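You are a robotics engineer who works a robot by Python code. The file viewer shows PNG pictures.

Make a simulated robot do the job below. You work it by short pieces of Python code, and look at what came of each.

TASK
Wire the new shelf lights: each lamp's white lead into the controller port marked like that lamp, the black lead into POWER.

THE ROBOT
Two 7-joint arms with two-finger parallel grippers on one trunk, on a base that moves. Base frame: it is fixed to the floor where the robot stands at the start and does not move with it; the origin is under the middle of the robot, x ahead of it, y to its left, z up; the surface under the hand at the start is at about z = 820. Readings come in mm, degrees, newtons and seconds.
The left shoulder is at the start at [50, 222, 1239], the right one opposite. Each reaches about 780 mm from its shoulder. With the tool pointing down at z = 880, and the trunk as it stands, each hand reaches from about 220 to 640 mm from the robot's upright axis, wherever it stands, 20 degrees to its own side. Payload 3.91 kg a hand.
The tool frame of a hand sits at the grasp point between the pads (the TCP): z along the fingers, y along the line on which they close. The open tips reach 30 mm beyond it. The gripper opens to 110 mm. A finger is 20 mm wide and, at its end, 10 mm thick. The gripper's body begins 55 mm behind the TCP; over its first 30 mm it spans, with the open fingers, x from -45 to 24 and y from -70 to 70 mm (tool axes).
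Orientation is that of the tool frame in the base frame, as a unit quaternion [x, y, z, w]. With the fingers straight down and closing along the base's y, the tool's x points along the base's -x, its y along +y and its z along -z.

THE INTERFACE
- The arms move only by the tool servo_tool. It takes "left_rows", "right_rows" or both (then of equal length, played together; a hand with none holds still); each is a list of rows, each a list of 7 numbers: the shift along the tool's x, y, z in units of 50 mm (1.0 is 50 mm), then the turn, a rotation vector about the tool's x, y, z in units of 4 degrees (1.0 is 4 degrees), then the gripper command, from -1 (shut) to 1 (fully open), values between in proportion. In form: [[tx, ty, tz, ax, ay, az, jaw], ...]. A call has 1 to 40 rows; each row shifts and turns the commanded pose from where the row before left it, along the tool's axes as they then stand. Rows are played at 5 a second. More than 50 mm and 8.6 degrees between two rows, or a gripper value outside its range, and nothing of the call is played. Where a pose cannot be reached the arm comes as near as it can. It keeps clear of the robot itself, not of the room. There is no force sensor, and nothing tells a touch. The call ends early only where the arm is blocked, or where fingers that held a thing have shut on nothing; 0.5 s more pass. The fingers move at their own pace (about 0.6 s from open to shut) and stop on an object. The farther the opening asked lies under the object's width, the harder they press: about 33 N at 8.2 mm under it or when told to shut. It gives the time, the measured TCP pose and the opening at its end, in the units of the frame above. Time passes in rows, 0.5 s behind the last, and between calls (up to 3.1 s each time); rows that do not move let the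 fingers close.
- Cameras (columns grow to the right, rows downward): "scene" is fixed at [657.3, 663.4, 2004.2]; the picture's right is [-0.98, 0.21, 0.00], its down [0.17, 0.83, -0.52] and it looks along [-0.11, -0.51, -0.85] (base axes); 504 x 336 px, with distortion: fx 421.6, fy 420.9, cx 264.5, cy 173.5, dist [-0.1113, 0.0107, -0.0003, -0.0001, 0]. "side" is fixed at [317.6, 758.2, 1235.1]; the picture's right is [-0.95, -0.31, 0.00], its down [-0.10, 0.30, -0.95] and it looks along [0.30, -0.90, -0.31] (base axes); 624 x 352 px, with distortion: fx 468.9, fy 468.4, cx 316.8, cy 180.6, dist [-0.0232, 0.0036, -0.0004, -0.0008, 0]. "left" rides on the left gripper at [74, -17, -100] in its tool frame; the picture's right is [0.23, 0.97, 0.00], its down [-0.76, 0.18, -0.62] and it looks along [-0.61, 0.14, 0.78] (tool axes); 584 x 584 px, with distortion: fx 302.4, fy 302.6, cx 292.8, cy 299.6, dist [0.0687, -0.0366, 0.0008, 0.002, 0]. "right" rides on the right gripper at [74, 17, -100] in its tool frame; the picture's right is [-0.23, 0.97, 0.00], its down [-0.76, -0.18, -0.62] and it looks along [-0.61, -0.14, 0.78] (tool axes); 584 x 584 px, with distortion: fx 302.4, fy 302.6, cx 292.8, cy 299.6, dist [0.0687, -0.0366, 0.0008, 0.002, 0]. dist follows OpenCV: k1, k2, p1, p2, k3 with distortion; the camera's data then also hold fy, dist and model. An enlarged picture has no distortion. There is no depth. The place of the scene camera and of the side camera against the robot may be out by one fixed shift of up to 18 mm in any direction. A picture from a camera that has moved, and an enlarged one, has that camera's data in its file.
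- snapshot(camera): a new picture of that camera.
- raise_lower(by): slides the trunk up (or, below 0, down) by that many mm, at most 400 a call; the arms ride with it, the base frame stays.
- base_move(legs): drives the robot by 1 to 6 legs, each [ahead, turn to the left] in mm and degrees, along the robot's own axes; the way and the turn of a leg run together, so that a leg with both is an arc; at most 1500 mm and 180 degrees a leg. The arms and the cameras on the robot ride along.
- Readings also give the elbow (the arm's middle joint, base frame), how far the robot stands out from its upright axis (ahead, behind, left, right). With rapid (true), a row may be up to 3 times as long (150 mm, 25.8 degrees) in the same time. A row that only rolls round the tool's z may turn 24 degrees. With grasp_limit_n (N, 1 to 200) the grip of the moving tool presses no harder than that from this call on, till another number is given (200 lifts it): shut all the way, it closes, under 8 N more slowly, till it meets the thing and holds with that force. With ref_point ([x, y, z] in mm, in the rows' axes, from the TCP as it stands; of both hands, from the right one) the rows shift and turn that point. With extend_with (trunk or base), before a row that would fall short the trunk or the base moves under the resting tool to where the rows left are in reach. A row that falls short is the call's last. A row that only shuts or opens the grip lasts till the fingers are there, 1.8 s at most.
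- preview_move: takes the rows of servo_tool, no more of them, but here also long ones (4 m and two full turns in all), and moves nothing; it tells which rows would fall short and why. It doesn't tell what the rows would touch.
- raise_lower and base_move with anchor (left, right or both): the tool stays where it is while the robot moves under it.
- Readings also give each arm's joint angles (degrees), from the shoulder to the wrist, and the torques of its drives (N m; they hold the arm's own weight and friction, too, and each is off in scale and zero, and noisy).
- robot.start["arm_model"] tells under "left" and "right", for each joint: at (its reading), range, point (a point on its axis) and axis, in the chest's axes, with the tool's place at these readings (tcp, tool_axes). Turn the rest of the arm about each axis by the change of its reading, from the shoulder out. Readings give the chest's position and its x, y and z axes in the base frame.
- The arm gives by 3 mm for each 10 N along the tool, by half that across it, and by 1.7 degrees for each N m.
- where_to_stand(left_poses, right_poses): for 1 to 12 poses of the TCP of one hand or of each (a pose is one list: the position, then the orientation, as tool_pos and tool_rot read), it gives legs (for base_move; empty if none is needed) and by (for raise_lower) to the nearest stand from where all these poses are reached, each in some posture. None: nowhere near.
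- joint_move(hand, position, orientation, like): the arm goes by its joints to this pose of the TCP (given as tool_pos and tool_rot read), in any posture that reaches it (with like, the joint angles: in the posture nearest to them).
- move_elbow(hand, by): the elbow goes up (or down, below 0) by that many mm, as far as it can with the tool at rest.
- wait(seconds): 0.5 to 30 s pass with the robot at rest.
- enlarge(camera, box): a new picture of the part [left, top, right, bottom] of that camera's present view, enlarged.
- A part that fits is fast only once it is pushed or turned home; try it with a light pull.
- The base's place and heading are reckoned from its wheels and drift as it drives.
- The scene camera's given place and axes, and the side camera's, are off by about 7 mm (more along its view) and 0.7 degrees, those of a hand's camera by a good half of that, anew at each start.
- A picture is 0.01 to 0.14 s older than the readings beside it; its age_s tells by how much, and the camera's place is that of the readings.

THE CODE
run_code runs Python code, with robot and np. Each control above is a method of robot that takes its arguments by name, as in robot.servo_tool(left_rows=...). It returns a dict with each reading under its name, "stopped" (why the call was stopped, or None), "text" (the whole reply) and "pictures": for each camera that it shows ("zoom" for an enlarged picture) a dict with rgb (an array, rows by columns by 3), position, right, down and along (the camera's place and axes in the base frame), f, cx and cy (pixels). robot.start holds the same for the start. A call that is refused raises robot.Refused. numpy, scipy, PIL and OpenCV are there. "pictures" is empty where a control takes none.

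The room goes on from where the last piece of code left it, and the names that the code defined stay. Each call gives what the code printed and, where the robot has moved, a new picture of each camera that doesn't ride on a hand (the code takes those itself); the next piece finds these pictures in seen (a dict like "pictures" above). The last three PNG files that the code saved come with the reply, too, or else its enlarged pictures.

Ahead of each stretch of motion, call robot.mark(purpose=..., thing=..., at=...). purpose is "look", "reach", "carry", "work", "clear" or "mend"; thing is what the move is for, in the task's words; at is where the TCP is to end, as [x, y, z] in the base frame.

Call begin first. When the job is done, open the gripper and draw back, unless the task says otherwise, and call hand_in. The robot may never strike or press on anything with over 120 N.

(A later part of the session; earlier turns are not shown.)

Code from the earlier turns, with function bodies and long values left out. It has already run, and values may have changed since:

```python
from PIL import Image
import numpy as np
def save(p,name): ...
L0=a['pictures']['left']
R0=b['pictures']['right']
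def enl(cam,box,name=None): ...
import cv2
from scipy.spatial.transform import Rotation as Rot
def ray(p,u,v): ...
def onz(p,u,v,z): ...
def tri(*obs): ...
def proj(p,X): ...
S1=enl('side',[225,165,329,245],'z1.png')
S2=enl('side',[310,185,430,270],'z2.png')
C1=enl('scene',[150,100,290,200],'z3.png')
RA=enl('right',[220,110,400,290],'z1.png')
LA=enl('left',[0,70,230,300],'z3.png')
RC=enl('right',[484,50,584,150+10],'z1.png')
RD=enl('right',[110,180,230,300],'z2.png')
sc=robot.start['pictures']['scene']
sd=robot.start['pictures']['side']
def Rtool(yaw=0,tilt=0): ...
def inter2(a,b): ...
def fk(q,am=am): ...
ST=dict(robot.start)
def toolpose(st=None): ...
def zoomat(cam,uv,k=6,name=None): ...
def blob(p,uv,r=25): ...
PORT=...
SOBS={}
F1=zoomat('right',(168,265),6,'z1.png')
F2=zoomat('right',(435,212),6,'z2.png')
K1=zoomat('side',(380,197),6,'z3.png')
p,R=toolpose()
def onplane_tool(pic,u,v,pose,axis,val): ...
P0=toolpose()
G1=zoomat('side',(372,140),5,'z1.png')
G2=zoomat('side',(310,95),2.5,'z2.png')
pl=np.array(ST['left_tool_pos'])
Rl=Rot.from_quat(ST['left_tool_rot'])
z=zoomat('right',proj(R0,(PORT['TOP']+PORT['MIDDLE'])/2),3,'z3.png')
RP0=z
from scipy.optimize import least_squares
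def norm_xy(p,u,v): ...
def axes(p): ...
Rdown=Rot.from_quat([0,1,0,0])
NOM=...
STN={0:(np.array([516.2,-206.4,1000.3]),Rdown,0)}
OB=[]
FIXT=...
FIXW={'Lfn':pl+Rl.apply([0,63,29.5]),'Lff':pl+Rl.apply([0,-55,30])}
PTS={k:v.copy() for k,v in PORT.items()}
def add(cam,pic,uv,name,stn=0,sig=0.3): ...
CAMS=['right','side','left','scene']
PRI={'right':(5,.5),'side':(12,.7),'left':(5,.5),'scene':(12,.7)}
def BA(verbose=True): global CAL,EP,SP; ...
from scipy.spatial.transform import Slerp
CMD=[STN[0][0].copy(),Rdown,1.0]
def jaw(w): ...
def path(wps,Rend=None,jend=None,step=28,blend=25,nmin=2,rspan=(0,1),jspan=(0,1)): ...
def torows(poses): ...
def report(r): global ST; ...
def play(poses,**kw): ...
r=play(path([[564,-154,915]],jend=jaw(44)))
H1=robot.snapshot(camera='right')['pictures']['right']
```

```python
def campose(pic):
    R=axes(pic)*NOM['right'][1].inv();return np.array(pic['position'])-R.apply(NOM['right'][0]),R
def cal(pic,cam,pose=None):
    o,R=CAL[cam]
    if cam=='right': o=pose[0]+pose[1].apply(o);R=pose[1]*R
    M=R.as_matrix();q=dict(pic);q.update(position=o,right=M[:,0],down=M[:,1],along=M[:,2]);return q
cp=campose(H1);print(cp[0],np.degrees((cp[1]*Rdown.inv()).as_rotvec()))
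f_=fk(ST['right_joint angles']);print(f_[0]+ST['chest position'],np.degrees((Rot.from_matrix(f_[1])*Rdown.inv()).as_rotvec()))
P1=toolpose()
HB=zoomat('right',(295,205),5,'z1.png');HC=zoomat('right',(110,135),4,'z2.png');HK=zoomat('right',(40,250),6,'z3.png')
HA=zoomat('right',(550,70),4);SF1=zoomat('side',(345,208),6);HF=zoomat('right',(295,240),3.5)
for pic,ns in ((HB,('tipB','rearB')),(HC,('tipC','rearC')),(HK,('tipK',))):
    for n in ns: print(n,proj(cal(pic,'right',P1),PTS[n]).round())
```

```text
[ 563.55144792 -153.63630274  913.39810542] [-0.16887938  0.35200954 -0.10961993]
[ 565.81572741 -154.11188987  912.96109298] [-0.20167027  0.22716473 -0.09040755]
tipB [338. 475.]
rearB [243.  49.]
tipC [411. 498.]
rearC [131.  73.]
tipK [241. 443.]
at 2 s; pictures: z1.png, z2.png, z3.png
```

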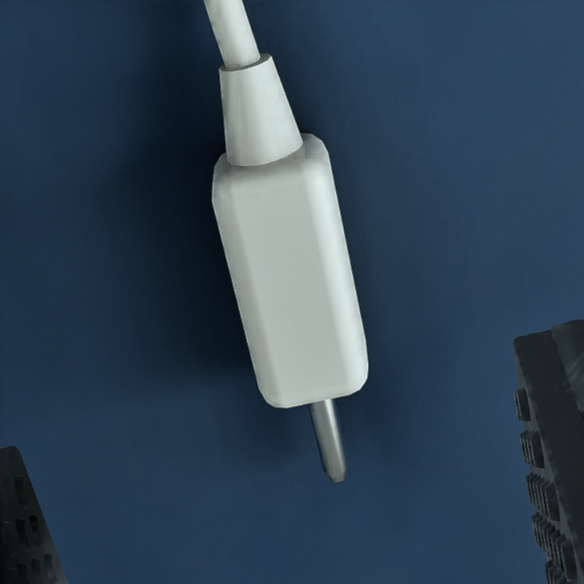

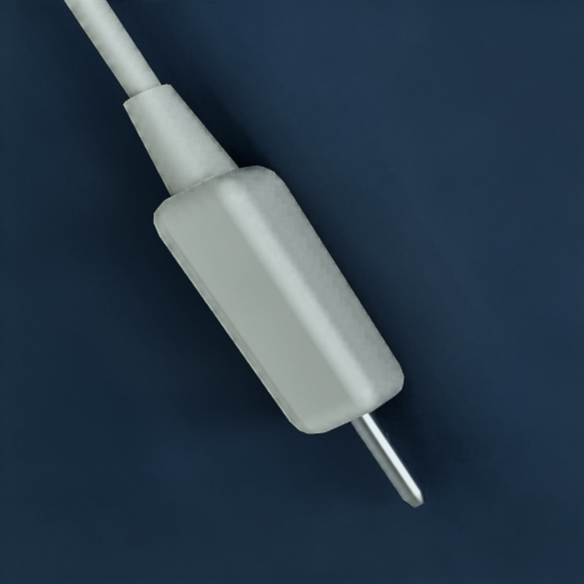

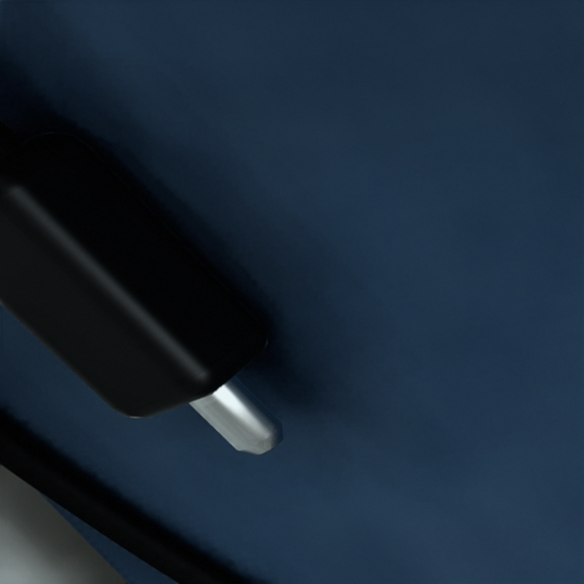

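```python
save(HA,'z1.png');save(SF1,'z2.png');save(HF,'z3.png')
print(proj(cal(SF1,'side'),P1[0]+P1[1].apply([0,30,29.5])))
for X in ([9.7,-22,29.8],[-9.7,-22,29.8],[9.7,22,29.8],[-9.7,22,29.8]): print(X,proj(cal(HF,'right',P1),P1[0]+P1[1].apply(X)))
```

```text
[279.28943093 161.84169869]
[9.7, -22, 29.8] [102.49745604 275.82538283]
[-9.7, -22, 29.8] [147.9041541  398.84894754]
[9.7, 22, 29.8] [442.13516156 202.84747498]
[-9.7, 22, 29.8] [461.48820638 337.12619613]
at 2 s; pictures: z1.png, z2.png, z3.png
```

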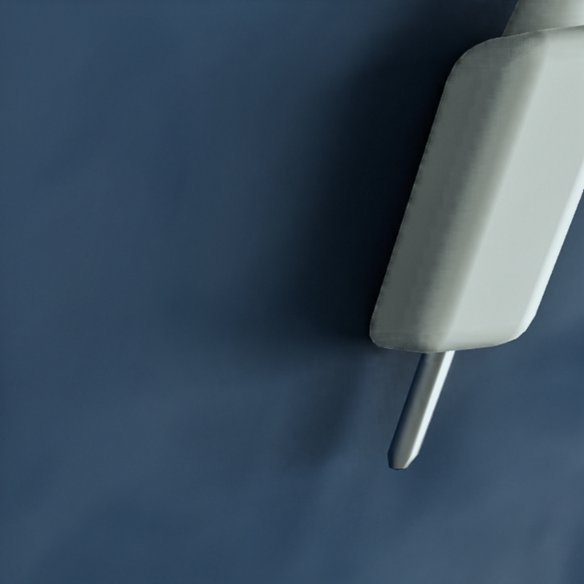

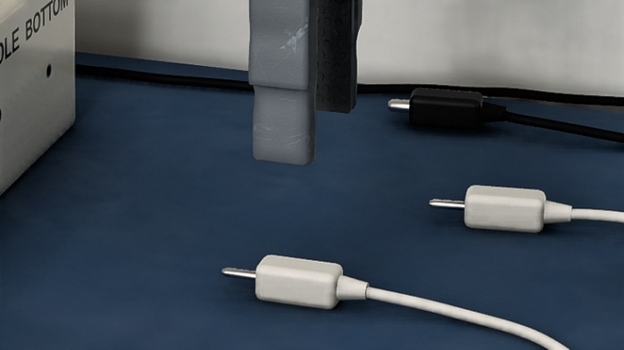

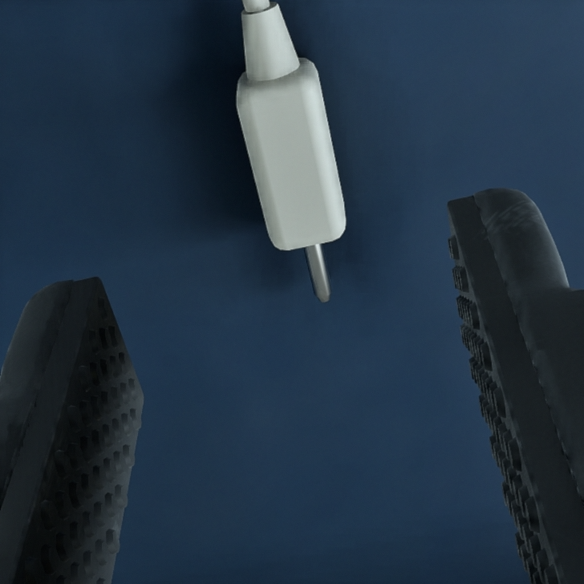

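```python
FIXT.update({'f-f':[-9.7,-55.7,29.8],'f-r':[9.7,-55.7,29.8],'f+f':[-9.7,55.7,29.8],'f+r':[9.7,55.7,29.8],
 'g-r':[9.7,-22.7,29.8],'g-f':[-9.7,-22.7,29.8],'g+r':[9.7,22.7,29.8],'gn':[0,30,29.5]})
def bestpose(pic):
    a=toolpose();b=campose(pic);return (a[0]+b[0])/2,Rot.concatenate([a[1],b[1]]).mean()
STN[1]=(*bestpose(H1),0)
add('right',HF,(99,276),'g-r',1);add('right',HF,(143,395),'g-f',1,.5);add('right',HF,(447,201),'g+r',1)
add('side',SF1,(281,163),'gn',1,.6)
add('right',HB,(338,479),'tipB',1,.3);add('right',HB,(245,60),'rearB',1,.4)
add('right',HC,(418,503),'tipC',1,.3);add('right',HC,(147,95),'rearC',1,.5)
add('right',HK,(266,443),'tipK',1,.4);add('right',HA,(398,466),'tipA',1,.4)
for n,uv in (('tipB',(221,271)),('rearB',(367,291)),('tipC',(429,202.5)),('rearC',(571,213)),('tipK',(388,103))): add('side',SF1,uv,n,1,.4)
BA()
def ik(q0,p,R):
    q=np.array(q0,float)
    for it in range(30):
        t,M,_=fk(q);e=np.r_[p-t,200*(R*Rot.from_matrix(M).inv()).as_rotvec()]
        if np.linalg.norm(e)<.05: break
        J=[]
        for i in range(7):
            d=q.copy();d[i]+=.01;t2,M2,_=fk(d);J.append(np.r_[t2-t,200*Rot.from_matrix(M2@M.T).as_rotvec()]/.01)
        q+=np.linalg.pinv(np.array(J).T)@e
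    return q
q=ST['right_joint angles'];ch=np.array([0,0,1237.6])
def sim(q,p,h,pr=True):
    Rz=Rot.from_euler('z',h,degrees=True);q=ik(q,Rz.inv().apply(np.array(p)-ch),Rz.inv()*Rdown)
    if pr: print(h,np.round(p),q.round(),(Rz.apply(fk(q)[2][3])+ch).round())
    return q
for h in range(0,41,5): q=sim(q,[564,-154,915],h,h%10==0)
last=np.array([564,-154,915.])
for T in ([564,-154,852],[682,-259,880],[520,-18,852],[682,-204,880],[508,-244,930],[508,-244,852],[682,-150,880],[550,-345,930],[550,-345,852],[682,-90,880]):
    for f in np.linspace(0,1,8)[1:]: q=sim(q,last+(T-last)*f,40,f==1)
    last=np.array(T,float)
```

```text
right [-7.08 -1.43  2.47  0.02  0.   -0.2 ]
side [  8.9  -22.72   1.47  -0.34  -0.27  -0.28]
left [-0.19 -0.59 -1.81  0.3   0.37 -0.19]
scene [ 0.37 -8.91 -5.32 -0.19  0.35  0.71]
epoch [ 0.  0.  0.  0. -0. -0.]
POWER [700.3 -90.3 855.4]
TOP [ 700.2 -150.   855.3]
MIDDLE [ 700.2 -205.   855.3]
BOTTOM [ 700.3 -259.9  855.3]
tipA [551.2 -20.1 826.7]
tipB [ 594.5 -153.8  827. ]
tipC [ 538.3 -240.7  827.3]
tipK [ 579.2 -341.7  827.1]
rearB [ 540.5 -153.4  827.2]
rearC [ 485.1 -247.2  827.4]
rearA [498.5 -13.3 827. ]
rearK [ 530.4 -345.8  827.1]
rms 0.33 []
0 [ 564 -154  915] [ 57.  13. -46.  56.  44. -96.  28.] [ 303. -275. 1088.]
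10 [ 564 -154  915] [  48.   28.  -40.   72.   47. -100.   34.] [ 318. -301. 1070.]
20 [ 564 -154  915] [  38.   42.  -32.   84.   52. -100.   39.] [ 332. -321. 1068.]
30 [ 564 -154  915] [ 21.  57. -21.  93.  60. -95.  44.] [ 346. -342. 1090.]
40 [ 564 -154  915] [-14.  77.   0. 100.  74. -79.  50.] [ 369. -358. 1166.]
40 [ 564. -154.  852.] [ -7.  68. -10.  94.  66. -76.  47.] [ 362. -345. 1121.]
40 [ 682. -259.  880.] [ 20.  65. -15.  53.  67. -81.  12.] [ 401. -302. 1121.]
40 [520. -18. 852.] [ 14.  51. -26.  99.  52. -90.  63.] [ 377. -268. 1054.]
40 [ 682. -204.  880.] [ 25.  61. -19.  58.  63. -84.  20.] [ 408. -285. 1111.]
40 [ 508. -244.  930.] [-55.  60.  47. 111.  70. -86.  39.] [ 272. -408. 1148.]
40 [ 508. -244.  852.] [-50.  62.  29. 103.  66. -72.  39.] [ 286. -400. 1141.]
40 [ 682. -150.  880.] [ 31.  57. -23.  60.  60. -86.  26.] [ 417. -260. 1102.]
40 [ 550. -345.  930.] [-41.  54.  52.  91.  63. -95.  13.] [ 266. -392. 1106.]
40 [ 550. -345.  852.] [-36.  52.  39.  83.  60. -83.  11.] [ 267. -381. 1087.]
40 [682. -90. 880.] [ 35.  46. -16.  59.  46. -92.  28.] [ 420. -211. 1075.]
at 2 s; pictures: none, as the robot has not moved
```

```python
def sim2(q,p,b,pr=True):
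    Rz=Rot.from_euler('z',b[2],degrees=True);c=np.array([b[0],b[1],1237.6]);q=ik(q,Rz.inv().apply(np.array(p)-c),Rz.inv()*Rdown)
    if pr: print('  ',np.round(p),q.round(),(Rz.apply(fk(q)[2][3])+c).round())
    return q
for b in ([135,0,0],[90,9,12],[130,40,0],[70,12,20]):
    b=np.array(b,float);print(b);q=ST['right_joint angles']
    for f in np.linspace(0,1,8): q=sim2(q,[564,-154,915],b*f,f==1)
    last=np.array([564,-154,915.])
    for T in ([564,-154,852],[682,-259,880],[520,-18,852],[682,-204,880],[508,-244,910],[508,-244,852],[682,-150,880],[550,-345,910],[550,-345,852],[686,-90,880]):
        for f in np.linspace(0,1,6)[1:]: q=sim2(q,last+(T-last)*f,b,f==1)
        last=np.array(T,float)
```

```text
[135.   0.   0.]
   [ 564 -154  915] [  37.   27.  -44.  100.   46. -108.   46.] [ 361. -346. 1031.]
   [ 564. -154.  852.] [ 33.  26. -47.  93.  41. -98.  43.] [ 346. -342. 1017.]
   [ 682. -259.  880.] [ 50.  26. -43.  61.  47. -92.  19.] [ 405. -339. 1073.]
   [520. -18. 852.] [  34.    9.  -57.   91.   33. -102.   58.] [ 359. -253.  997.]
   [ 682. -204.  880.] [ 51.  20. -46.  61.  45. -93.  25.] [ 414. -312. 1069.]
   [ 508. -244.  910.] [  25.   46.  -37.  114.   53. -103.   44.] [ 291. -428. 1049.]
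   [ 508. -244.  852.] [ 21.  44. -40. 108.  47. -94.  41.] [ 280. -420. 1036.]
   [ 682. -150.  880.] [ 52.  14. -47.  59.  42. -93.  29.] [ 424. -279. 1068.]
   [ 550. -345.  910.] [ 27.  53. -31. 100.  58. -96.  26.] [ 284. -455. 1079.]
   [ 550. -345.  852.] [ 23.  50. -33.  93.  54. -89.  23.] [ 279. -444. 1061.]
   [686. -90. 880.] [ 54.   5. -48.  52.  40. -92.  32.] [ 435. -232. 1075.]
[90.  9. 12.]
   [ 564 -154  915] [  32.   40.  -35.  101.   51. -104.   47.] [ 359. -348. 1047.]
   [ 564. -154.  852.] [ 28.  38. -38.  94.  46. -95.  44.] [ 346. -342. 1032.]
   [ 682. -259.  880.] [ 46.  38. -36.  60.  50. -90.  17.] [ 402. -329. 1080.]
   [520. -18. 852.] [  32.   21.  -47.   94.   37. -101.   59.] [ 361. -256. 1003.]
   [ 682. -204.  880.] [ 47.  33. -38.  61.  48. -92.  23.] [ 411. -304. 1075.]
   [ 508. -244.  910.] [ 14.  60. -25. 114.  60. -94.  45.] [ 291. -434. 1090.]
   [ 508. -244.  852.] [ 11.  56. -28. 107.  54. -87.  42.] [ 284. -424. 1069.]
   [ 682. -150.  880.] [ 49.  27. -40.  60.  45. -93.  28.] [ 421. -272. 1070.]
   [ 550. -345.  910.] [ 12.  67. -19.  97.  67. -87.  26.] [ 284. -454. 1121.]
   [ 550. -345.  852.] [ 10.  62. -22.  91.  62. -81.  23.] [ 283. -441. 1095.]
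   [686. -90. 880.] [ 52.  18. -42.  54.  42. -92.  31.] [ 433. -228. 1074.]
[130.  40.   0.]
   [ 564 -154  915] [  36.   32.  -41.  100.   48. -106.   42.] [ 346. -331. 1039.]
   [ 564. -154.  852.] [ 32.  31. -44.  93.  44. -96.  39.] [ 332. -325. 1024.]
   [ 682. -259.  880.] [ 51.  28. -42.  57.  48. -91.  13.] [ 398. -311. 1080.]
   [520. -18. 852.] [  32.   15.  -54.   95.   35. -102.   55.] [ 346. -244.  998.]
   [ 682. -204.  880.] [ 51.  24. -44.  59.  46. -92.  20.] [ 406. -288. 1074.]
   [ 508. -244.  910.] [ 23.  51. -33. 112.  56. -99.  38.] [ 273. -408. 1066.]
   [ 508. -244.  852.] [ 20.  49. -37. 105.  50. -91.  35.] [ 264. -398. 1050.]
   [ 682. -150.  880.] [ 52.  18. -45.  59.  44. -93.  25.] [ 415. -259. 1070.]
   [ 550. -345.  910.] [ 26.  56. -29.  94.  60. -94.  19.] [ 273. -425. 1090.]
   [ 550. -345.  852.] [ 23.  53. -32.  88.  56. -86.  17.] [ 271. -412. 1071.]
   [686. -90. 880.] [ 54.   9. -47.  53.  41. -92.  29.] [ 427. -217. 1074.]
[70. 12. 20.]
   [ 564 -154  915] [  24.   50.  -27.  103.   55. -100.   48.] [ 361. -355. 1065.]
   [ 564. -154.  852.] [ 21.  47. -30.  96.  50. -92.  45.] [ 350. -347. 1047.]
   [ 682. -259.  880.] [ 39.  47. -30.  62.  54. -89.  17.] [ 402. -328. 1086.]
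   [520. -18. 852.] [  28.   30.  -41.   98.   40. -100.   60.] [ 367. -261. 1009.]
   [ 682. -204.  880.] [ 41.  42. -32.  64.  51. -91.  24.] [ 412. -305. 1078.]
   [ 508. -244.  910.] [ -4.  73. -13. 115.  67. -83.  48.] [ 302. -441. 1145.]
   [ 508. -244.  852.] [ -3.  66. -19. 108.  60. -79.  45.] [ 296. -428. 1109.]
   [ 682. -150.  880.] [ 44.  36. -34.  64.  48. -92.  29.] [ 422. -275. 1071.]
   [ 550. -345.  910.] [-18.  83.  -1.  97.  80. -71.  28.] [ 301. -455. 1195.]
   [ 550. -345.  852.] [ -7.  72. -12.  91.  71. -71.  25.] [ 296. -442. 1140.]
   [686. -90. 880.] [ 48.  29. -37.  59.  45. -93.  32.] [ 435. -232. 1071.]
at 2 s; pictures: none, as the robot has not moved
```

```python
def elbow_to(q0,y):
    t0,M0,_=fk(q0)
    def r(q):
        t,M,P=fk(q);return np.r_[t-t0,200*Rot.from_matrix(M@M0.T).as_rotvec(),.3*(P[3][1]-y)]
    return least_squares(r,np.array(q0,float)).x
for ye in (-190,-160):
  qd=elbow_to(ST['right_joint angles'],ye);print('tucked',qd.round(),(fk(qd)[2][3]+ch).round())
  for b in ([135,0,0],[0,0,40]):
    b=np.array(b,float);print(b);q=qd
    for f in np.linspace(0,1,8): q=sim2(q,[564,-154,915],b*f,f==1)
    last=np.array([564,-154,915.])
    for T in ([564,-154,852],[682,-259,880],[520,-18,900],[520,-18,852],[682,-204,880],[508,-244,900],[508,-244,852],[682,-150,880],[550,-345,900],[550,-345,852],[686,-90,880]):
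        for f in np.linspace(0,1,6)[1:]: q=sim2(q,last+(T-last)*f,b,f==1)
        last=np.array(T,float)
```

```text
tucked [  48.   -6.   -5.   55.   -1. -104.    7.] [ 284. -190. 1055.]
[135.   0.   0.]
   [ 564 -154  915] [  21.   -5.   -8.  100.   -2. -122.    8.] [ 312. -191.  969.]
   [ 564. -154.  852.] [  17.   -5.   -8.   93.   -2. -111.    8.] [ 290. -195.  960.]
   [ 682. -259.  880.] [  42.    5.   -0.   61.    4. -102.   -2.] [ 397. -247. 1029.]
   [520. -18. 900.] [  15.  -19.  -23.   97.  -12. -118.   22.] [ 276. -119.  973.]
   [520. -18. 852.] [  12.  -17.  -22.   91.  -11. -109.   22.] [ 264. -127.  966.]
   [ 682. -204.  880.] [  41.   -1.   -3.   61.    2. -102.    3.] [ 397. -218. 1028.]
   [ 508. -244.  900.] [  10.    4.    1.  113.    5. -123.    0.] [ 256. -244.  949.]
   [ 508. -244.  852.] [   6.    4.    1.  108.    4. -114.    0.] [ 236. -243.  944.]
   [ 682. -150.  880.] [  42.   -6.   -5.   59.   -1. -102.    8.] [ 399. -190. 1032.]
   [ 550. -345.  900.] [  18.   14.   11.   99.   11. -119.   -9.] [ 292. -299.  970.]
   [ 550. -345.  852.] [  15.   13.   10.   93.   10. -110.  -10.] [ 277. -293.  963.]
   [686. -90. 880.] [ 46. -12.  -8.  52.  -3. -98.  13.] [ 406. -158. 1048.]
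[ 0.  0. 40.]
   [ 564 -154  915] [  12.   20.   36.  100.   10. -122.    6.] [ 309. -176.  971.]
   [ 564. -154.  852.] [   8.   17.   36.   94.    9. -110.    5.] [ 288. -176.  961.]
   [ 682. -259.  880.] [ 27.  40.  35.  53.  12. -98.  -8.] [ 398. -215. 1047.]
   [520. -18. 900.] [  15.    6.   19.  105.    0. -121.   20.] [ 279. -105.  958.]
   [520. -18. 852.] [  12.    5.   20.   99.    0. -112.   20.] [ 262. -111.  952.]
   [ 682. -204.  880.] [  29.   35.   31.   58.   11. -101.   -2.] [ 396. -190. 1037.]
   [ 508. -244.  900.] [  -4.   19.   50.  109.   18. -120.   -2.] [ 250. -229.  962.]
   [ 508. -244.  852.] [  -6.   16.   49.  103.   16. -111.   -3.] [ 233. -224.  957.]
   [ 682. -150.  880.] [  32.   30.   27.   60.    8. -101.    3.] [ 396. -162. 1032.]
   [ 550. -345.  900.] [  -4.   32.   59.   88.   22. -113.  -13.] [ 286. -276.  995.]
   [ 550. -345.  852.] [  -5.   30.   57.   83.   20. -105.  -14.] [ 277. -268.  987.]
   [686. -90. 880.] [  37.   26.   22.   57.    6. -100.    8.] [ 402. -130. 1037.]
tucked [  48.  -13.    9.   55.  -15. -103.    0.] [ 281. -160. 1059.]
[135.   0.   0.]
   [ 564 -154  915] [  21.  -17.    2.  100.  -19. -120.   -5.] [ 305. -136.  979.]
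   [ 564. -154.  852.] [  16.  -16.    3.   93.  -17. -108.   -4.] [ 285. -140.  969.]
   [ 682. -259.  880.] [  42.   -3.   13.   61.  -11. -102.  -10.] [ 400. -213. 1031.]
   [520. -18. 900.] [  11.  -30.  -13.   97.  -29. -113.    8.] [253. -67. 992.]
   [520. -18. 852.] [   9.  -29.  -12.   91.  -27. -105.   10.] [243. -76. 984.]
   [ 682. -204.  880.] [  42.   -8.   10.   61.  -13. -102.   -5.] [ 397. -183. 1031.]
   [ 508. -244.  900.] [  11.   -9.   10.  113.  -12. -122.  -15.] [ 262. -181.  952.]
   [ 508. -244.  852.] [   7.   -9.   11.  108.  -11. -113.  -15.] [ 243. -179.  948.]
   [ 682. -150.  880.] [  42.  -13.    8.   59.  -16. -100.    0.] [ 395. -156. 1037.]
   [ 550. -345.  900.] [  21.    3.   21.   99.   -6. -119.  -23.] [ 309. -244.  967.]
   [ 550. -345.  852.] [  18.    2.   21.   93.   -5. -110.  -23.] [ 294. -239.  960.]
   [686. -90. 880.] [ 45. -19.   7.  52. -18. -97.   7.] [ 400. -129. 1054.]
[ 0.  0. 40.]
   [ 564 -154  915] [  20.   11.   44.  100.   -7. -122.   -8.] [ 311. -121.  970.]
   [ 564. -154.  852.] [  16.    8.   45.   94.   -6. -110.   -7.] [ 289. -121.  960.]
   [ 682. -259.  880.] [ 33.  34.  46.  53.  -3. -99. -15.] [ 404. -185. 1045.]
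   [520. -18. 900.] [  20.   -5.   29.  105.  -16. -120.    6.] [262. -49. 965.]
   [520. -18. 852.] [  17.   -6.   30.   99.  -15. -111.    7.] [246. -55. 959.]
   [ 682. -204.  880.] [  34.   29.   42.   58.   -5. -101.  -10.] [ 399. -156. 1035.]
   [ 508. -244.  900.] [   6.   12.   57.  109.    1. -122.  -17.] [ 265. -171.  953.]
   [ 508. -244.  852.] [   4.    9.   57.  103.    1. -113.  -17.] [ 247. -165.  948.]
   [ 682. -150.  880.] [  37.   23.   39.   60.   -7. -102.   -5.] [ 397. -126. 1032.]
   [ 550. -345.  900.] [   7.   27.   65.   88.    5. -116.  -25.] [ 309. -228.  983.]
   [ 550. -345.  852.] [   6.   24.   65.   83.    5. -107.  -26.] [ 298. -222.  976.]
   [686. -90. 880.] [  41.   19.   35.   57.  -10. -100.    0.] [ 399.  -95. 1039.]
at 2 s; pictures: none, as the robot has not moved
```

```python
robot.mark(purpose='reach',thing="BOTTOM lamp's white lead (stand within reach of the controller ports)",at=[564,-154,915])
r=robot.base_move(legs=[[90,0]],anchor='right');report(r);print(r['text'])
H2=robot.snapshot(camera='right')['pictures']['right'];save(H2,'z1.png');print(campose(H2)[0])
```

```text
stopped stopped in leg 1: the robot was blocked (the scanner: something stands in the base's way); the commanded pose is now the measured one t 6.1 pos [ 563.4 -154.8  914.2] -cmd [-0.6 -0.8 -0.8] rot-cmd [-0.11  0.11  0.11] w 44.1
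  elbow [330.4, -313.5, 1052.9] q [46.4, 20.7, -45.0, 80.1, 44.5, -103.0, 37.3] tq [14.53, 0.11, 3.74, 3.44, 0.08, -0.1, 0.03] base [69.9, -1.5, 0.1] chest [65.6, 0.3, 1239.5]
t: 6.1
left_tool_pos: [553.3, 238.8, 1146.8]
left_tool_rot: [0.001, 1.0, 0.0, -0.001]
left_width: 110.0
left_joint angles: [101.6, 45.0, -88.5, 87.6, -82.1, 100.1, -136.6]
left_joint torques: [13.65, -0.44, 4.65, 0.35, 0.04, 0.02, -0.19]
left_elbow: [334.8, 421.3, 1283.6]
right_tool_pos: [563.4, -154.8, 914.2]
right_tool_rot: [-0.001, 1.0, -0.001, -0.001]
right_width: 44.1
right_joint angles: [46.4, 20.7, -45.0, 80.1, 44.5, -103.0, 37.3]
right_joint torques: [14.53, 0.11, 3.74, 3.44, 0.08, -0.1, 0.03]
right_elbow: [330.4, -313.5, 1052.9]
trunk travel left (down, up): [-481.0, 2.0]
robot x, y, heading: [69.9, -1.5, 0.1]
stands out: [547.0, 293.0, 482.0, 388.0]
chest position: [65.6, 0.3, 1239.5]
chest axes: [[1.0, -0.0005, 0.0], [0.0005, 1.0, 0.0], [0.0, 0.0, 1.0]]
stopped in leg 1: the robot was blocked (the scanner: something stands in the base's way); the commanded pose is now the measured one
[ 562.94468415 -152.00131887  913.063164  ]
at 6 s; pictures: scene, side, z1.png
```

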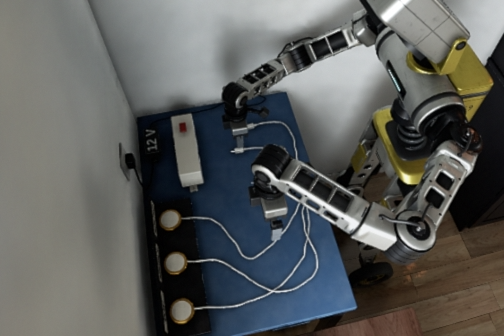

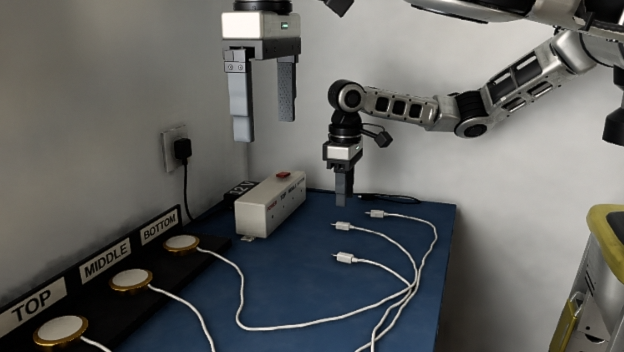

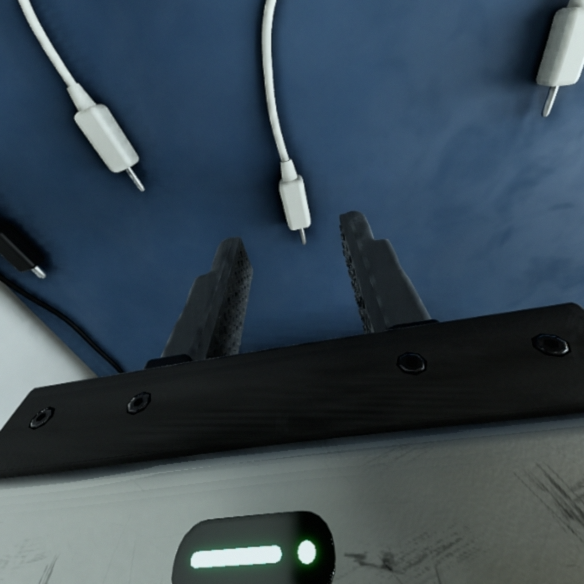

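```python
ch=np.array(ST['chest position'])
for y in (-260,-240,-220,-190): 
    qd=elbow_to(ST['right_joint angles'],y);print(qd.round(),(fk(qd)[2][3]+ch).round())
r=robot.move_elbow(hand='right',by=-45);report(r);print(r['stands out'])
H2=robot.snapshot(camera='right')['pictures']['right'];print(campose(H2)[0])
HB2=zoomat('right',(295,205),5,'z1.png');HC2=zoomat('right',(110,135),4);HK2=zoomat('right',(40,250),6)
HA2=zoomat('right',(550,70),4);SF2=zoomat('side',(345,208),6,'z2.png')
def match(a,uv,b,guess=None,h=22,s=45):
    ga=np.asarray(a['rgb']).astype('float32').mean(2);gb=np.asarray(b['rgb']).astype('float32').mean(2)
    t=cv2.getRectSubPix(ga,(2*h+1,2*h+1),tuple(map(float,uv)));g=np.array(uv if guess is None else guess,float)
    w=cv2.getRectSubPix(gb,(2*(h+s)+1,2*(h+s)+1),tuple(map(float,g)))
    m=cv2.matchTemplate(w,t,cv2.TM_CCOEFF_NORMED);j,i=np.unravel_index(m.argmax(),m.shape);d=np.array([i,j],float)
    if 0<i<2*s and 0<j<2*s:
        d+=[.5*(m[j,i-1]-m[j,i+1])/(m[j,i-1]-2*m[j,i]+m[j,i+1]),.5*(m[j-1,i]-m[j+1,i])/(m[j-1,i]-2*m[j,i]+m[j+1,i])]
    return g+d-s,float(m.max())
STN[2]=(*bestpose(H2),1)
for a,uv,b,n,cam in ((HB,(338,479),HB2,'tipB','right'),(HB,(245,60),HB2,'rearB','right'),(HC,(418,503),HC2,'tipC','right'),(HC,(147,95),HC2,'rearC','right'),(HK,(266,443),HK2,'tipK','right'),(HA,(398,466),HA2,'tipA','right'),(SF1,(281,163),SF2,'gn','side')):
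    c,m=match(a,uv,b,h=40 if n=='gn' else 22);print(n,(c-uv).round(1),round(m,2));add(cam,b,c,n,2,.4)
BA()
for s in SP: print(s,SP[s][0].round(1),np.degrees((SP[s][1]*Rdown.inv()).as_rotvec()).round(2))
```

```text
[  38.    9.  -25.   80.   23. -111.   24.] [ 311. -260. 1018.]
[  36.    5.  -19.   80.   16. -113.   20.] [ 306. -240. 1011.]
[  35.    0.  -14.   80.    9. -114.   15.] [ 302. -220. 1006.]
[  34.   -6.   -6.   80.   -2. -114.    8.] [ 297. -190. 1005.]
stopped None t 7.1 pos [ 563.2 -154.7  913.9] -cmd [-0.8 -0.7 -1.1] rot-cmd [0.   0.23 0.  ] w 44.1
  elbow [311.1, -250.5, 1011.1] q [37.1, 7.3, -22.7, 80.0, 20.7, -112.1, 22.6] tq [14.29, -0.32, 1.25, 4.59, 0.01, -0.15, 0.07] base [69.9, -1.5, 0.1] chest [65.6, 0.5, 1239.0]
[544.0, 293.0, 482.0, 314.0]
[ 563.04147613 -153.44278954  912.62328029]
tipB [-1.7 10.1] 0.99
rearB [-1.6 12.8] 0.99
tipC [-1.2 10.1] 1.0
rearC [-1.8 11.4] 0.99
tipK [-4.4 13.3] 1.0
tipA [-6.  11.7] 0.99
gn [3.7 1.3] 0.99
right [-7.08 -1.41  2.45  0.02 -0.   -0.2 ]
side [  9.29 -23.52   1.28  -0.34  -0.26  -0.28]
left [-0.11 -0.76 -1.91  0.3   0.35 -0.19]
scene [ 0.32 -9.27 -5.57 -0.19  0.36  0.71]
epoch [ 0.43  0.21 -0.03  0.   -0.    0.01]
POWER [700.1 -90.4 855.6]
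TOP [ 700.1 -150.1  855.5]
MIDDLE [ 700.1 -205.   855.5]
BOTTOM [ 700.1 -259.9  855.4]
tipA [551.2 -20.2 826.9]
tipB [ 594.4 -153.8  827.2]
tipC [ 538.3 -240.7  827.4]
tipK [ 579.1 -341.7  827.1]
rearB [ 540.5 -153.3  827.4]
rearC [ 485.2 -247.2  827.6]
rearA [498.5 -13.4 827.2]
rearK [ 530.4 -345.7  827.2]
rms 0.32 []
0 [ 516.3 -206.3 1000.2] [ 0.01 -0.   -0.07]
1 [ 564.8 -154.1  913.7] [-0.19  0.35 -0.04]
2 [ 563.6 -153.9  913.2] [-0.01  0.3   0.01]
at 7 s; pictures: scene, side, z1.png, z2.png
```

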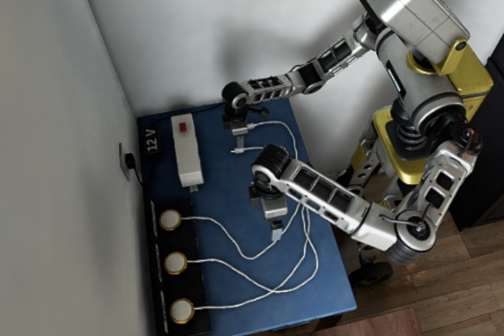

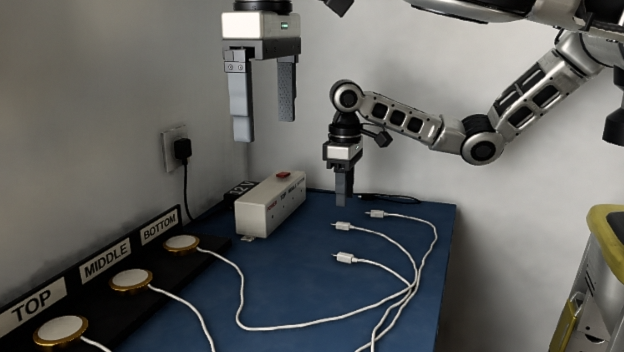

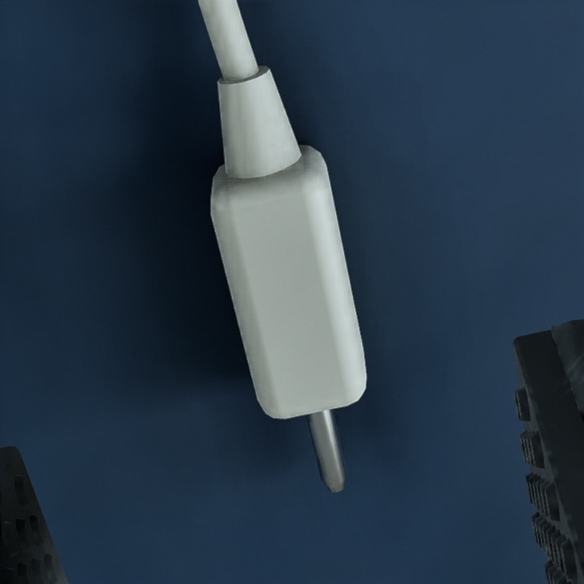

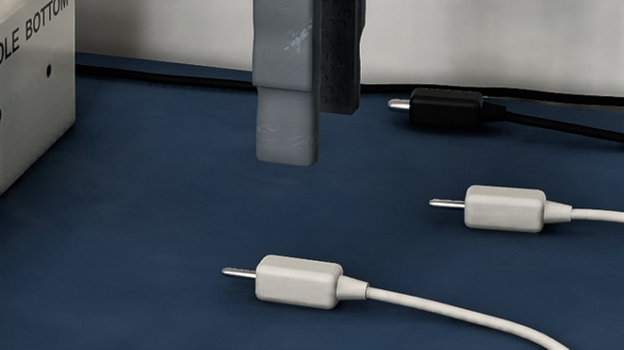

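```python
CMD[0]=SP[2][0].copy();CMD[1]=SP[2][1]
TILT=15
def grasp_pose(k,back=31):
    t,rr=PTS['tip'+k],PTS['rear'+k];d=t-rr;d[2]=0;d/=np.linalg.norm(d);yaw=np.degrees(np.arctan2(d[1],d[0]))
    G=t-d*back;G[2]=827.3;R=Rtool(yaw,TILT);return G-R.apply([0,0,27.5]),R,yaw
g,R,yaw=grasp_pose('B');print(g,yaw)
tests=path([g],R,jaw(34),step=22)
print(robot.preview_move(right_rows=torows(tests+[(np.array([682,-260,882.]),Rtool(0,15),0),(np.array([688,-90,882.]),Rtool(0,15),0)]))['text'])
robot.mark(purpose='reach',thing="BOTTOM lamp's white lead",at=[float(v) for v in g])
r=play(tests)
def look(name='z1.png'):
    h=robot.snapshot(camera='right')['pictures']['right']
    if name: save(h,name)
    p,R=bestpose(h);p=p+EP[0];print('best',p.round(1),'-cmd',(p-CMD[0]).round(1),np.degrees((R*CMD[1].inv()).as_rotvec()).round(2));return h,(p,R)
def zoomX(cam,X,k,name=None,pose=None):
    base=cal({'right':R0,'side':sd,'scene':sc}[cam],cam,pose)
    return zoomat(cam,proj(base,X),k,name)
H,P=look(None)
G=P[0]+P[1].apply([0,0,27.5])
a=zoomX('right',G,3,'z1.png',P);b=zoomX('side',G,6,'z2.png')
```

```text
[ 556.29288808 -153.45419163  853.86296022] -0.45024515886241134
every row is in reach
stopped None t 8.4 pos [ 555.1 -153.9  855.4] -cmd [-1.2 -0.4  1.5] rot-cmd [-0.05 -0.06 -0.02] w 34.9
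  elbow [250.9, -269.5, 975.5] q [23.7, 10.9, -25.6, 89.3, 13.3, -92.5, 25.4] tq [11.54, -0.49, 1.7, 5.1, -0.1, 0.25, 0.07] base [69.9, -1.5, 0.1] chest [65.6, 0.3, 1239.0]
best [ 555.4 -153.3  854.8] -cmd [-0.9  0.2  0.9] [-0.09 -0.05 -0.06]
at 8 s; pictures: scene, side, z1.png, z2.png
```

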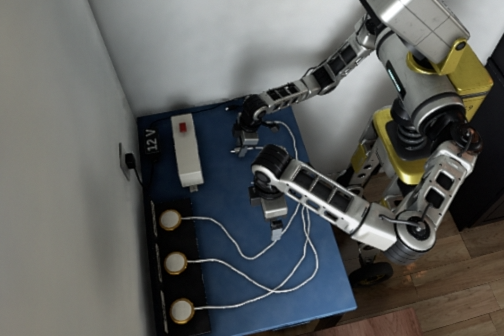

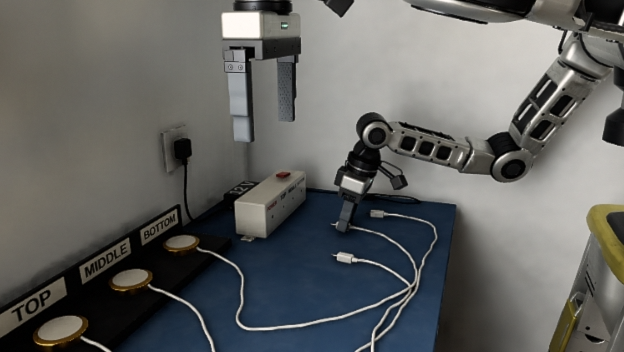

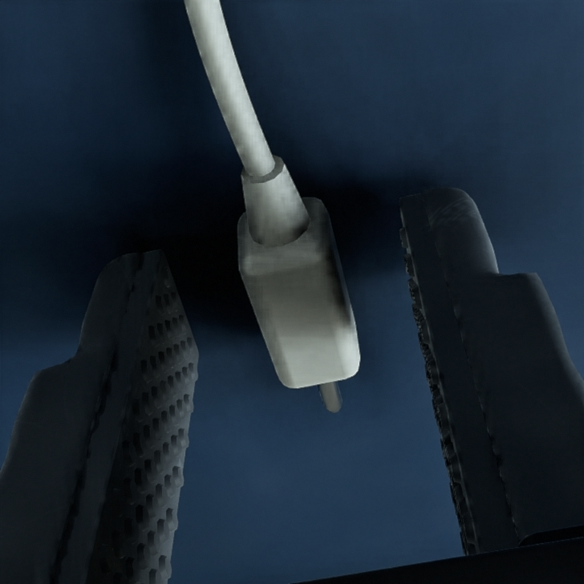

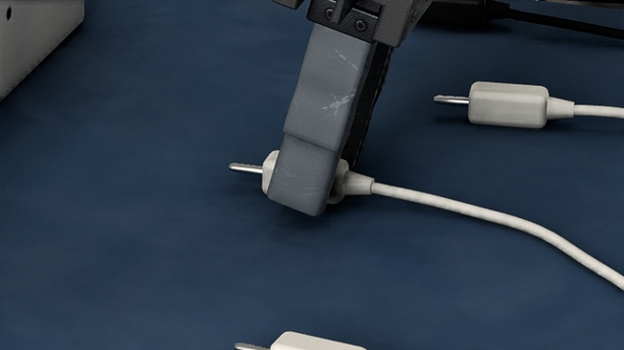

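```python
STN[3]=(P[0]-EP[0],P[1],1)
add('right',a,(334,409),'tipB',3,.3);add('right',a,(263,165),'rearB',3,.4)
FIXT['hn']=[0,25,29.5];add('side',b,(292,208),'hn',3,.6)
BA()
p,R=SP[3];print(p.round(1),'tip centre',(p+R.apply([0,0,30])).round(1))
print('in tool',R.inv().apply(PTS['tipB']-p).round(1),R.inv().apply(PTS['rearB']-p).round(1))
```

```text
right [-7.13 -1.6   2.38  0.06  0.05 -0.17]
side [  9.58 -24.13   1.2   -0.35  -0.25  -0.27]
left [-0.09 -0.78 -1.97  0.3   0.35 -0.18]
scene [  0.33 -10.14  -5.95  -0.21   0.37   0.72]
epoch [ 0.49 -0.14 -0.05 -0.    0.    0.02]
POWER [700.  -90.3 855.7]
TOP [ 699.9 -150.   855.6]
MIDDLE [ 699.9 -204.8  855.6]
BOTTOM [ 699.9 -259.7  855.5]
tipA [551.1 -20.1 827.1]
tipB [ 594.3 -153.6  827.3]
tipC [ 538.2 -240.5  827.5]
tipK [ 579.  -341.2  827.4]
rearB [ 540.4 -153.2  827.5]
rearC [ 485.2 -247.1  827.7]
rearA [498.5 -13.3 827.4]
rearK [ 530.3 -345.5  827.4]
rms 0.32 []
[ 555.5 -154.   854.7] tip centre [ 563.3 -154.1  825.7]
in tool [-30.4   0.7  36.4] [21.6  0.7 22.3]
at 8 s; pictures: none, as the robot has not moved
```

```python
def close_on(dz=-1.0,dy=0,dx=0,**kw):
    p=CMD[0]+[dx,dy,dz];return play([(p,CMD[1],jaw(22)),(p,CMD[1],-1.0),(p,CMD[1],-1.0)],**kw)
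r=close_on(-1.1,0.4)
H,P=look(None);G=P[0]+P[1].apply([0,0,27.5])
a=zoomX('right',G,3,'z1.png',P);b=zoomX('side',G,6)
TIP=np.array([-30.6,0,35.3]);RI=Rtool(0,TILT)
def pre(port,gap): return PTS[port]-[gap,0,0]-RI.apply(TIP)
if 9<r['right_width']<16:
    e=pre('BOTTOM',7)
    robot.mark(purpose='carry',thing="BOTTOM lamp's white lead",at=[float(v) for v in e])
    r=play(path([CMD[0]+[0,-3,30],e+[-35,0,1],e],RI,step=30))
    H,P=look(None);T=P[0]+P[1].apply(TIP)
    a=zoomX('right',T,6,'z2.png',P);b=zoomX('side',T,6,'z3.png')
```

```text
stopped None t 9.3 pos [ 556.9 -152.5  853.4] -cmd [0.6 0.6 0.6] rot-cmd [-0.05 -0.06 -0.02] w 12.9
  elbow [247.8, -268.8, 974.8] q [23.7, 10.8, -25.7, 89.0, 13.2, -92.3, 25.4] tq [12.03, -0.81, 1.82, 4.97, 0.0, 0.16, 0.07] base [69.9, -1.5, 0.1] chest [65.6, 0.3, 1239.0]
best [ 556.2 -152.4  853. ] -cmd [-0.1  0.6  0.3] [-0.07 -0.03 -0.06]
stopped None t 11.6 pos [ 651.6 -260.7  881.9] -cmd [-2.6 -1.   0.2] rot-cmd [-0.11 -0.29 -0.01] w 12.9
  elbow [318.3, -297.3, 1031.3] q [40.9, 15.8, -18.6, 63.5, 21.8, -84.8, 8.8] tq [14.9, 1.21, 1.71, 5.18, 0.04, 0.24, 0.06] base [69.9, -1.5, 0.1] chest [65.7, 0.3, 1239.0]
best [ 652.2 -260.4  880.6] -cmd [-2.  -0.7 -1.1] [-0.07 -0.28 -0.01]
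at 12 s; pictures: scene, side, z1.png, z2.png, z3.png
```

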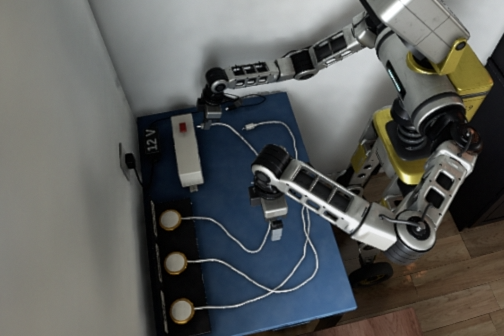

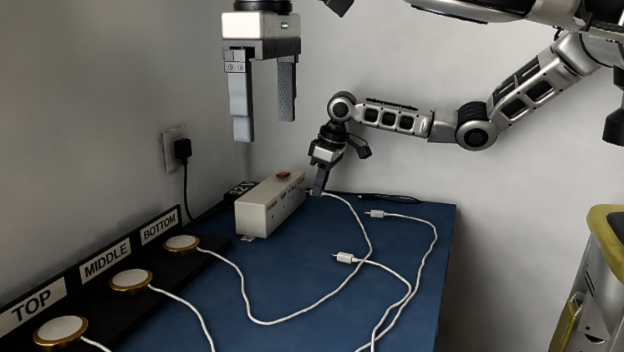

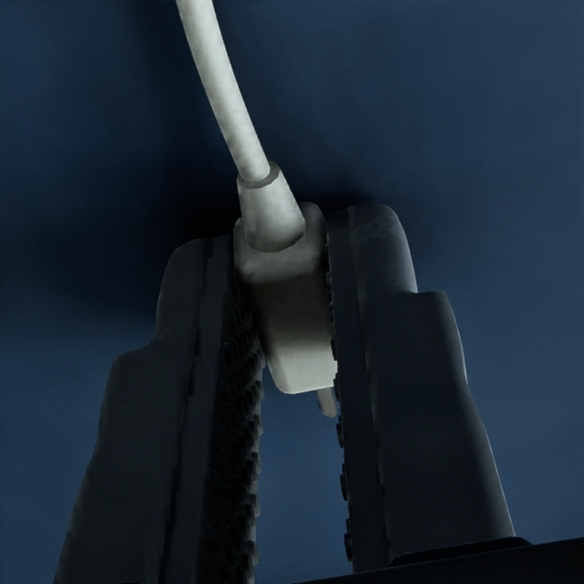

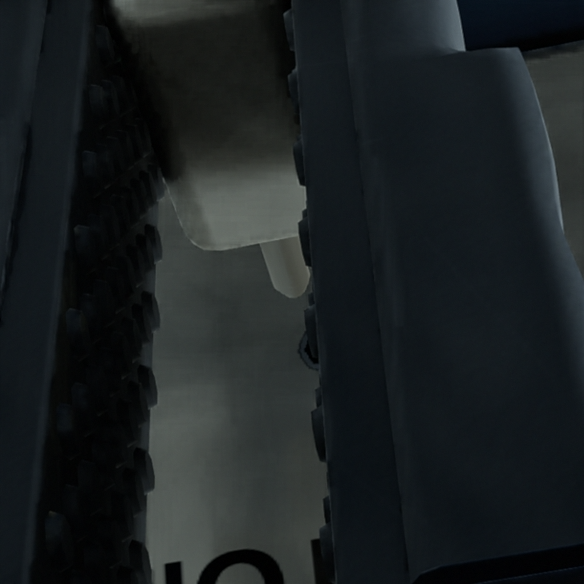

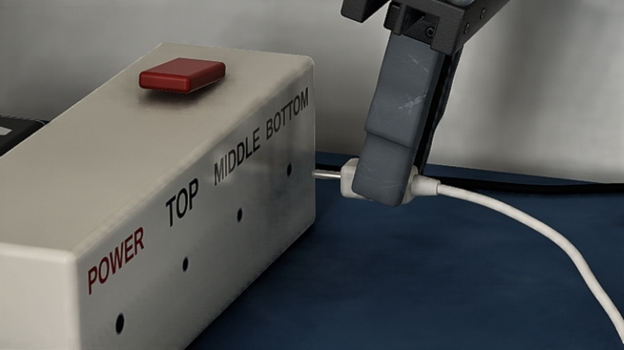

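```python
def crop(pic,c,h,k,name,marks=(),stretch=True):
    im=np.asarray(pic['rgb']).astype('float32');u0,v0=int(c[0])-h,int(c[1])-h
    w=im[max(v0,0):v0+2*h,max(u0,0):u0+2*h];u0,v0=max(u0,0),max(v0,0)
    if stretch: lo,hi=np.percentile(w,[.5,99.7]);w=np.clip((w-lo)/(hi-lo),0,1)**.8*255
    w=cv2.resize(w,None,fx=k,fy=k,interpolation=cv2.INTER_CUBIC).clip(0,255).astype('uint8').copy()
    st=10 if h<=50 else 20
    for u in range((u0//st+1)*st,u0+2*h,st):
        x=int((u-u0+.5)*k);cv2.line(w,(x,0),(x,8),(255,255,0),1);cv2.putText(w,str(u),(x-12,20),0,.38,(255,255,0),1)
    for v in range((v0//st+1)*st,v0+2*h,st):
        y=int((v-v0+.5)*k);cv2.line(w,(0,y),(8,y),(255,255,0),1);cv2.putText(w,str(v),(10,y+4),0,.38,(255,255,0),1)
    for m in marks:
        cv2.circle(w,(int((m[0]-u0+.5)*k),int((m[1]-v0+.5)*k)),1,(255,0,0),-1)
    Image.fromarray(w).save(name);print(name,'origin',u0,v0,'k',k)
    return lambda x,y:(u0+x/k-.5,v0+y/k-.5)
ca=crop(a,(295,310),80,5,'z1.png');cb=crop(b,(315,175),40,10,'z2.png');save(H,'z3.png')
STN[4]=(P[0]-EP[0],P[1],1)
for n in ('MIDDLE','TOP','POWER'):
    z=zoomX('right',PTS[n],6,None,P);u=proj(cal(z,'right',P),PTS[n])
    if 0<u[0]<584 and 0<u[1]<584: print(n,u,blob(z,u,50))
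for n in PORT:
    u=proj(cal(b,'side'),PTS[n]);print(n,u,blob(b,u,14))
```

```text
z1.png origin 215 230 k 5
z2.png origin 275 135 k 10
MIDDLE [296.06386627 293.26839296] (array([304.5635514 , 282.85700935]), (np.int32(60), np.int32(46), np.int32(2140)))
TOP [294.65220719 292.92290906] (array([299.23651636, 282.85366932]), (np.int32(69), np.int32(44), np.int32(2262)))
POWER [119.60336038 323.26959486] (array([119.44067797, 323.29661017]), (np.int32(8), np.int32(20), np.int32(118)))
TOP [184.86971927 263.97683321] (array([184.94339623, 263.8490566 ]), (np.int32(5), np.int32(13), np.int32(53)))
MIDDLE [239.03685043 214.52342423] (array([239.25      , 214.59090909]), (np.int32(5), np.int32(12), np.int32(44)))
BOTTOM [288.40238216 169.50097587] (array([288.575, 169.45 ]), (np.int32(4), np.int32(12), np.int32(40)))
at 12 s; pictures: z1.png, z2.png, z3.png
```

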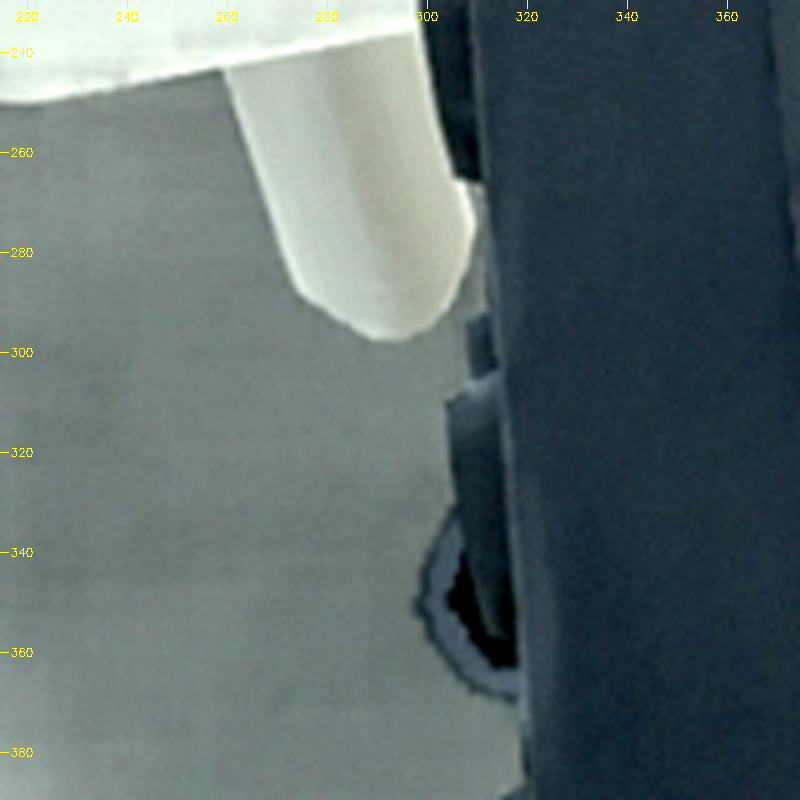

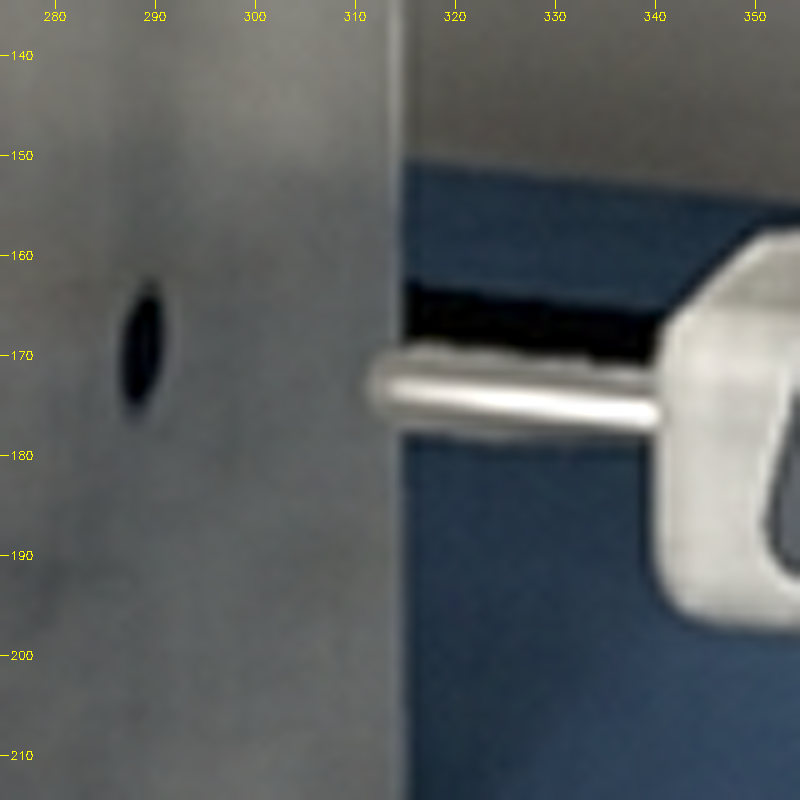

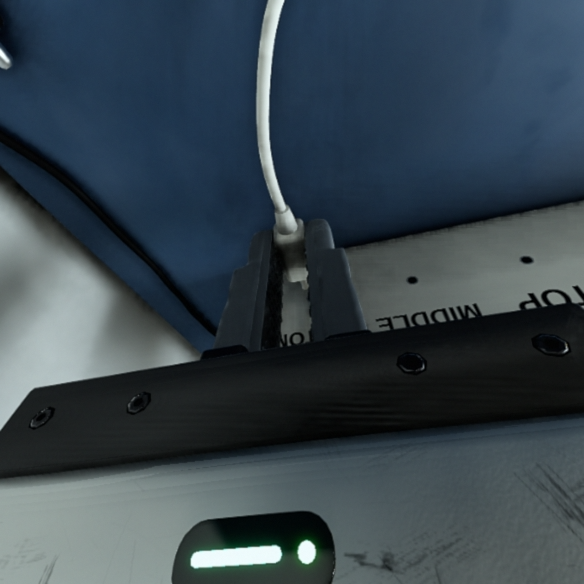

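```python
def add_ports(stn,P,names,b=None,sidenames=()):
    for n in names:
        z=zoomX('right',PTS[n],6,None,P);u=proj(cal(z,'right',P),PTS[n])
        if 40<u[0]<544 and 40<u[1]<544:
            c,s=blob(z,u,75 if n=='POWER' else 58);print(n,None if c is None else (c-u).round(1),s)
            if c is not None: add('right',z,c,n,stn,.12)
    for n in sidenames:
        u=proj(cal(b,'side'),PTS[n]);c,s=blob(b,u,14)
        if c is not None: print('side',n,(c-u).round(1));add('side',b,c,n,stn,.15)
add_ports(4,P,('MIDDLE','TOP'),b,list(PORT))
add('right',a,(324.5,348.5),'BOTTOM',4,.25)
PTS['T:B']=TIP.copy();add('right',a,(292,288),'T:B',4,.15);add('side',b,(311.3,173),'T:B',4,.15)
PTS['T:Br']=np.array([21.6,0,21.3]);add('side',b,(437,187.5),'T:Br',4,.3)
zr=zoomX('right',P[0]+P[1].apply(PTS['T:Br']),6,'z1.png',P)
add('right',H,(283,211),'T:Br',4,.5)
BA()
p,R=SP[4];t=p+R.apply(PTS['T:B']);print('pose',p.round(2),(p-CMD[0]).round(2),'tip',t.round(2),'port-tip',(PTS['BOTTOM']-t).round(2))
d=R.apply(PTS['T:B']-PTS['T:Br']);print('dir',np.degrees(d[1:]/d[0]))
```

```text
MIDDLE [  8.5 -10.3] (np.int32(60), np.int32(45), np.int32(2094))
TOP [  4.7 -10.1] (np.int32(69), np.int32(44), np.int32(2269))
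side POWER [-0.2  0. ]
side TOP [ 0.1 -0.1]
side MIDDLE [0.2 0.1]
side BOTTOM [ 0.2 -0.1]
right [-7.23 -1.87  2.27  0.14  0.14 -0.15]
side [  9.63 -24.52   1.17  -0.36  -0.26  -0.38]
left [-0.04 -0.99 -2.14  0.34  0.38 -0.2 ]
scene [  0.37 -10.83  -6.2   -0.23   0.38   0.72]
epoch [ 0.27 -0.32  0.05  0.03 -0.03 -0.09]
POWER [699.7 -90.1 855.5]
TOP [ 699.6 -149.8  855.5]
MIDDLE [ 699.4 -204.4  855.4]
BOTTOM [ 699.7 -259.5  855.3]
tipA [550.9 -19.9 827.2]
tipB [ 594.1 -153.6  827.4]
tipC [ 538.  -240.3  827.7]
tipK [ 578.7 -340.6  827.5]
rearB [ 540.2 -153.1  827.5]
rearC [ 485.  -246.8  827.9]
rearA [498.2 -13.1 827.6]
rearK [ 530.2 -345.   827.6]
T:B [-30.3  -0.   35.6]
T:Br [21.   0.5 21. ]
rms 0.35 []
pose [ 651.77 -260.8   880.87] [-2.41 -1.12 -0.83] tip [ 690.44 -260.92  854.52] port-tip [9.22 1.4  0.79]
dir [-0.70550689 -0.57878783]
at 12 s; pictures: z1.png
```

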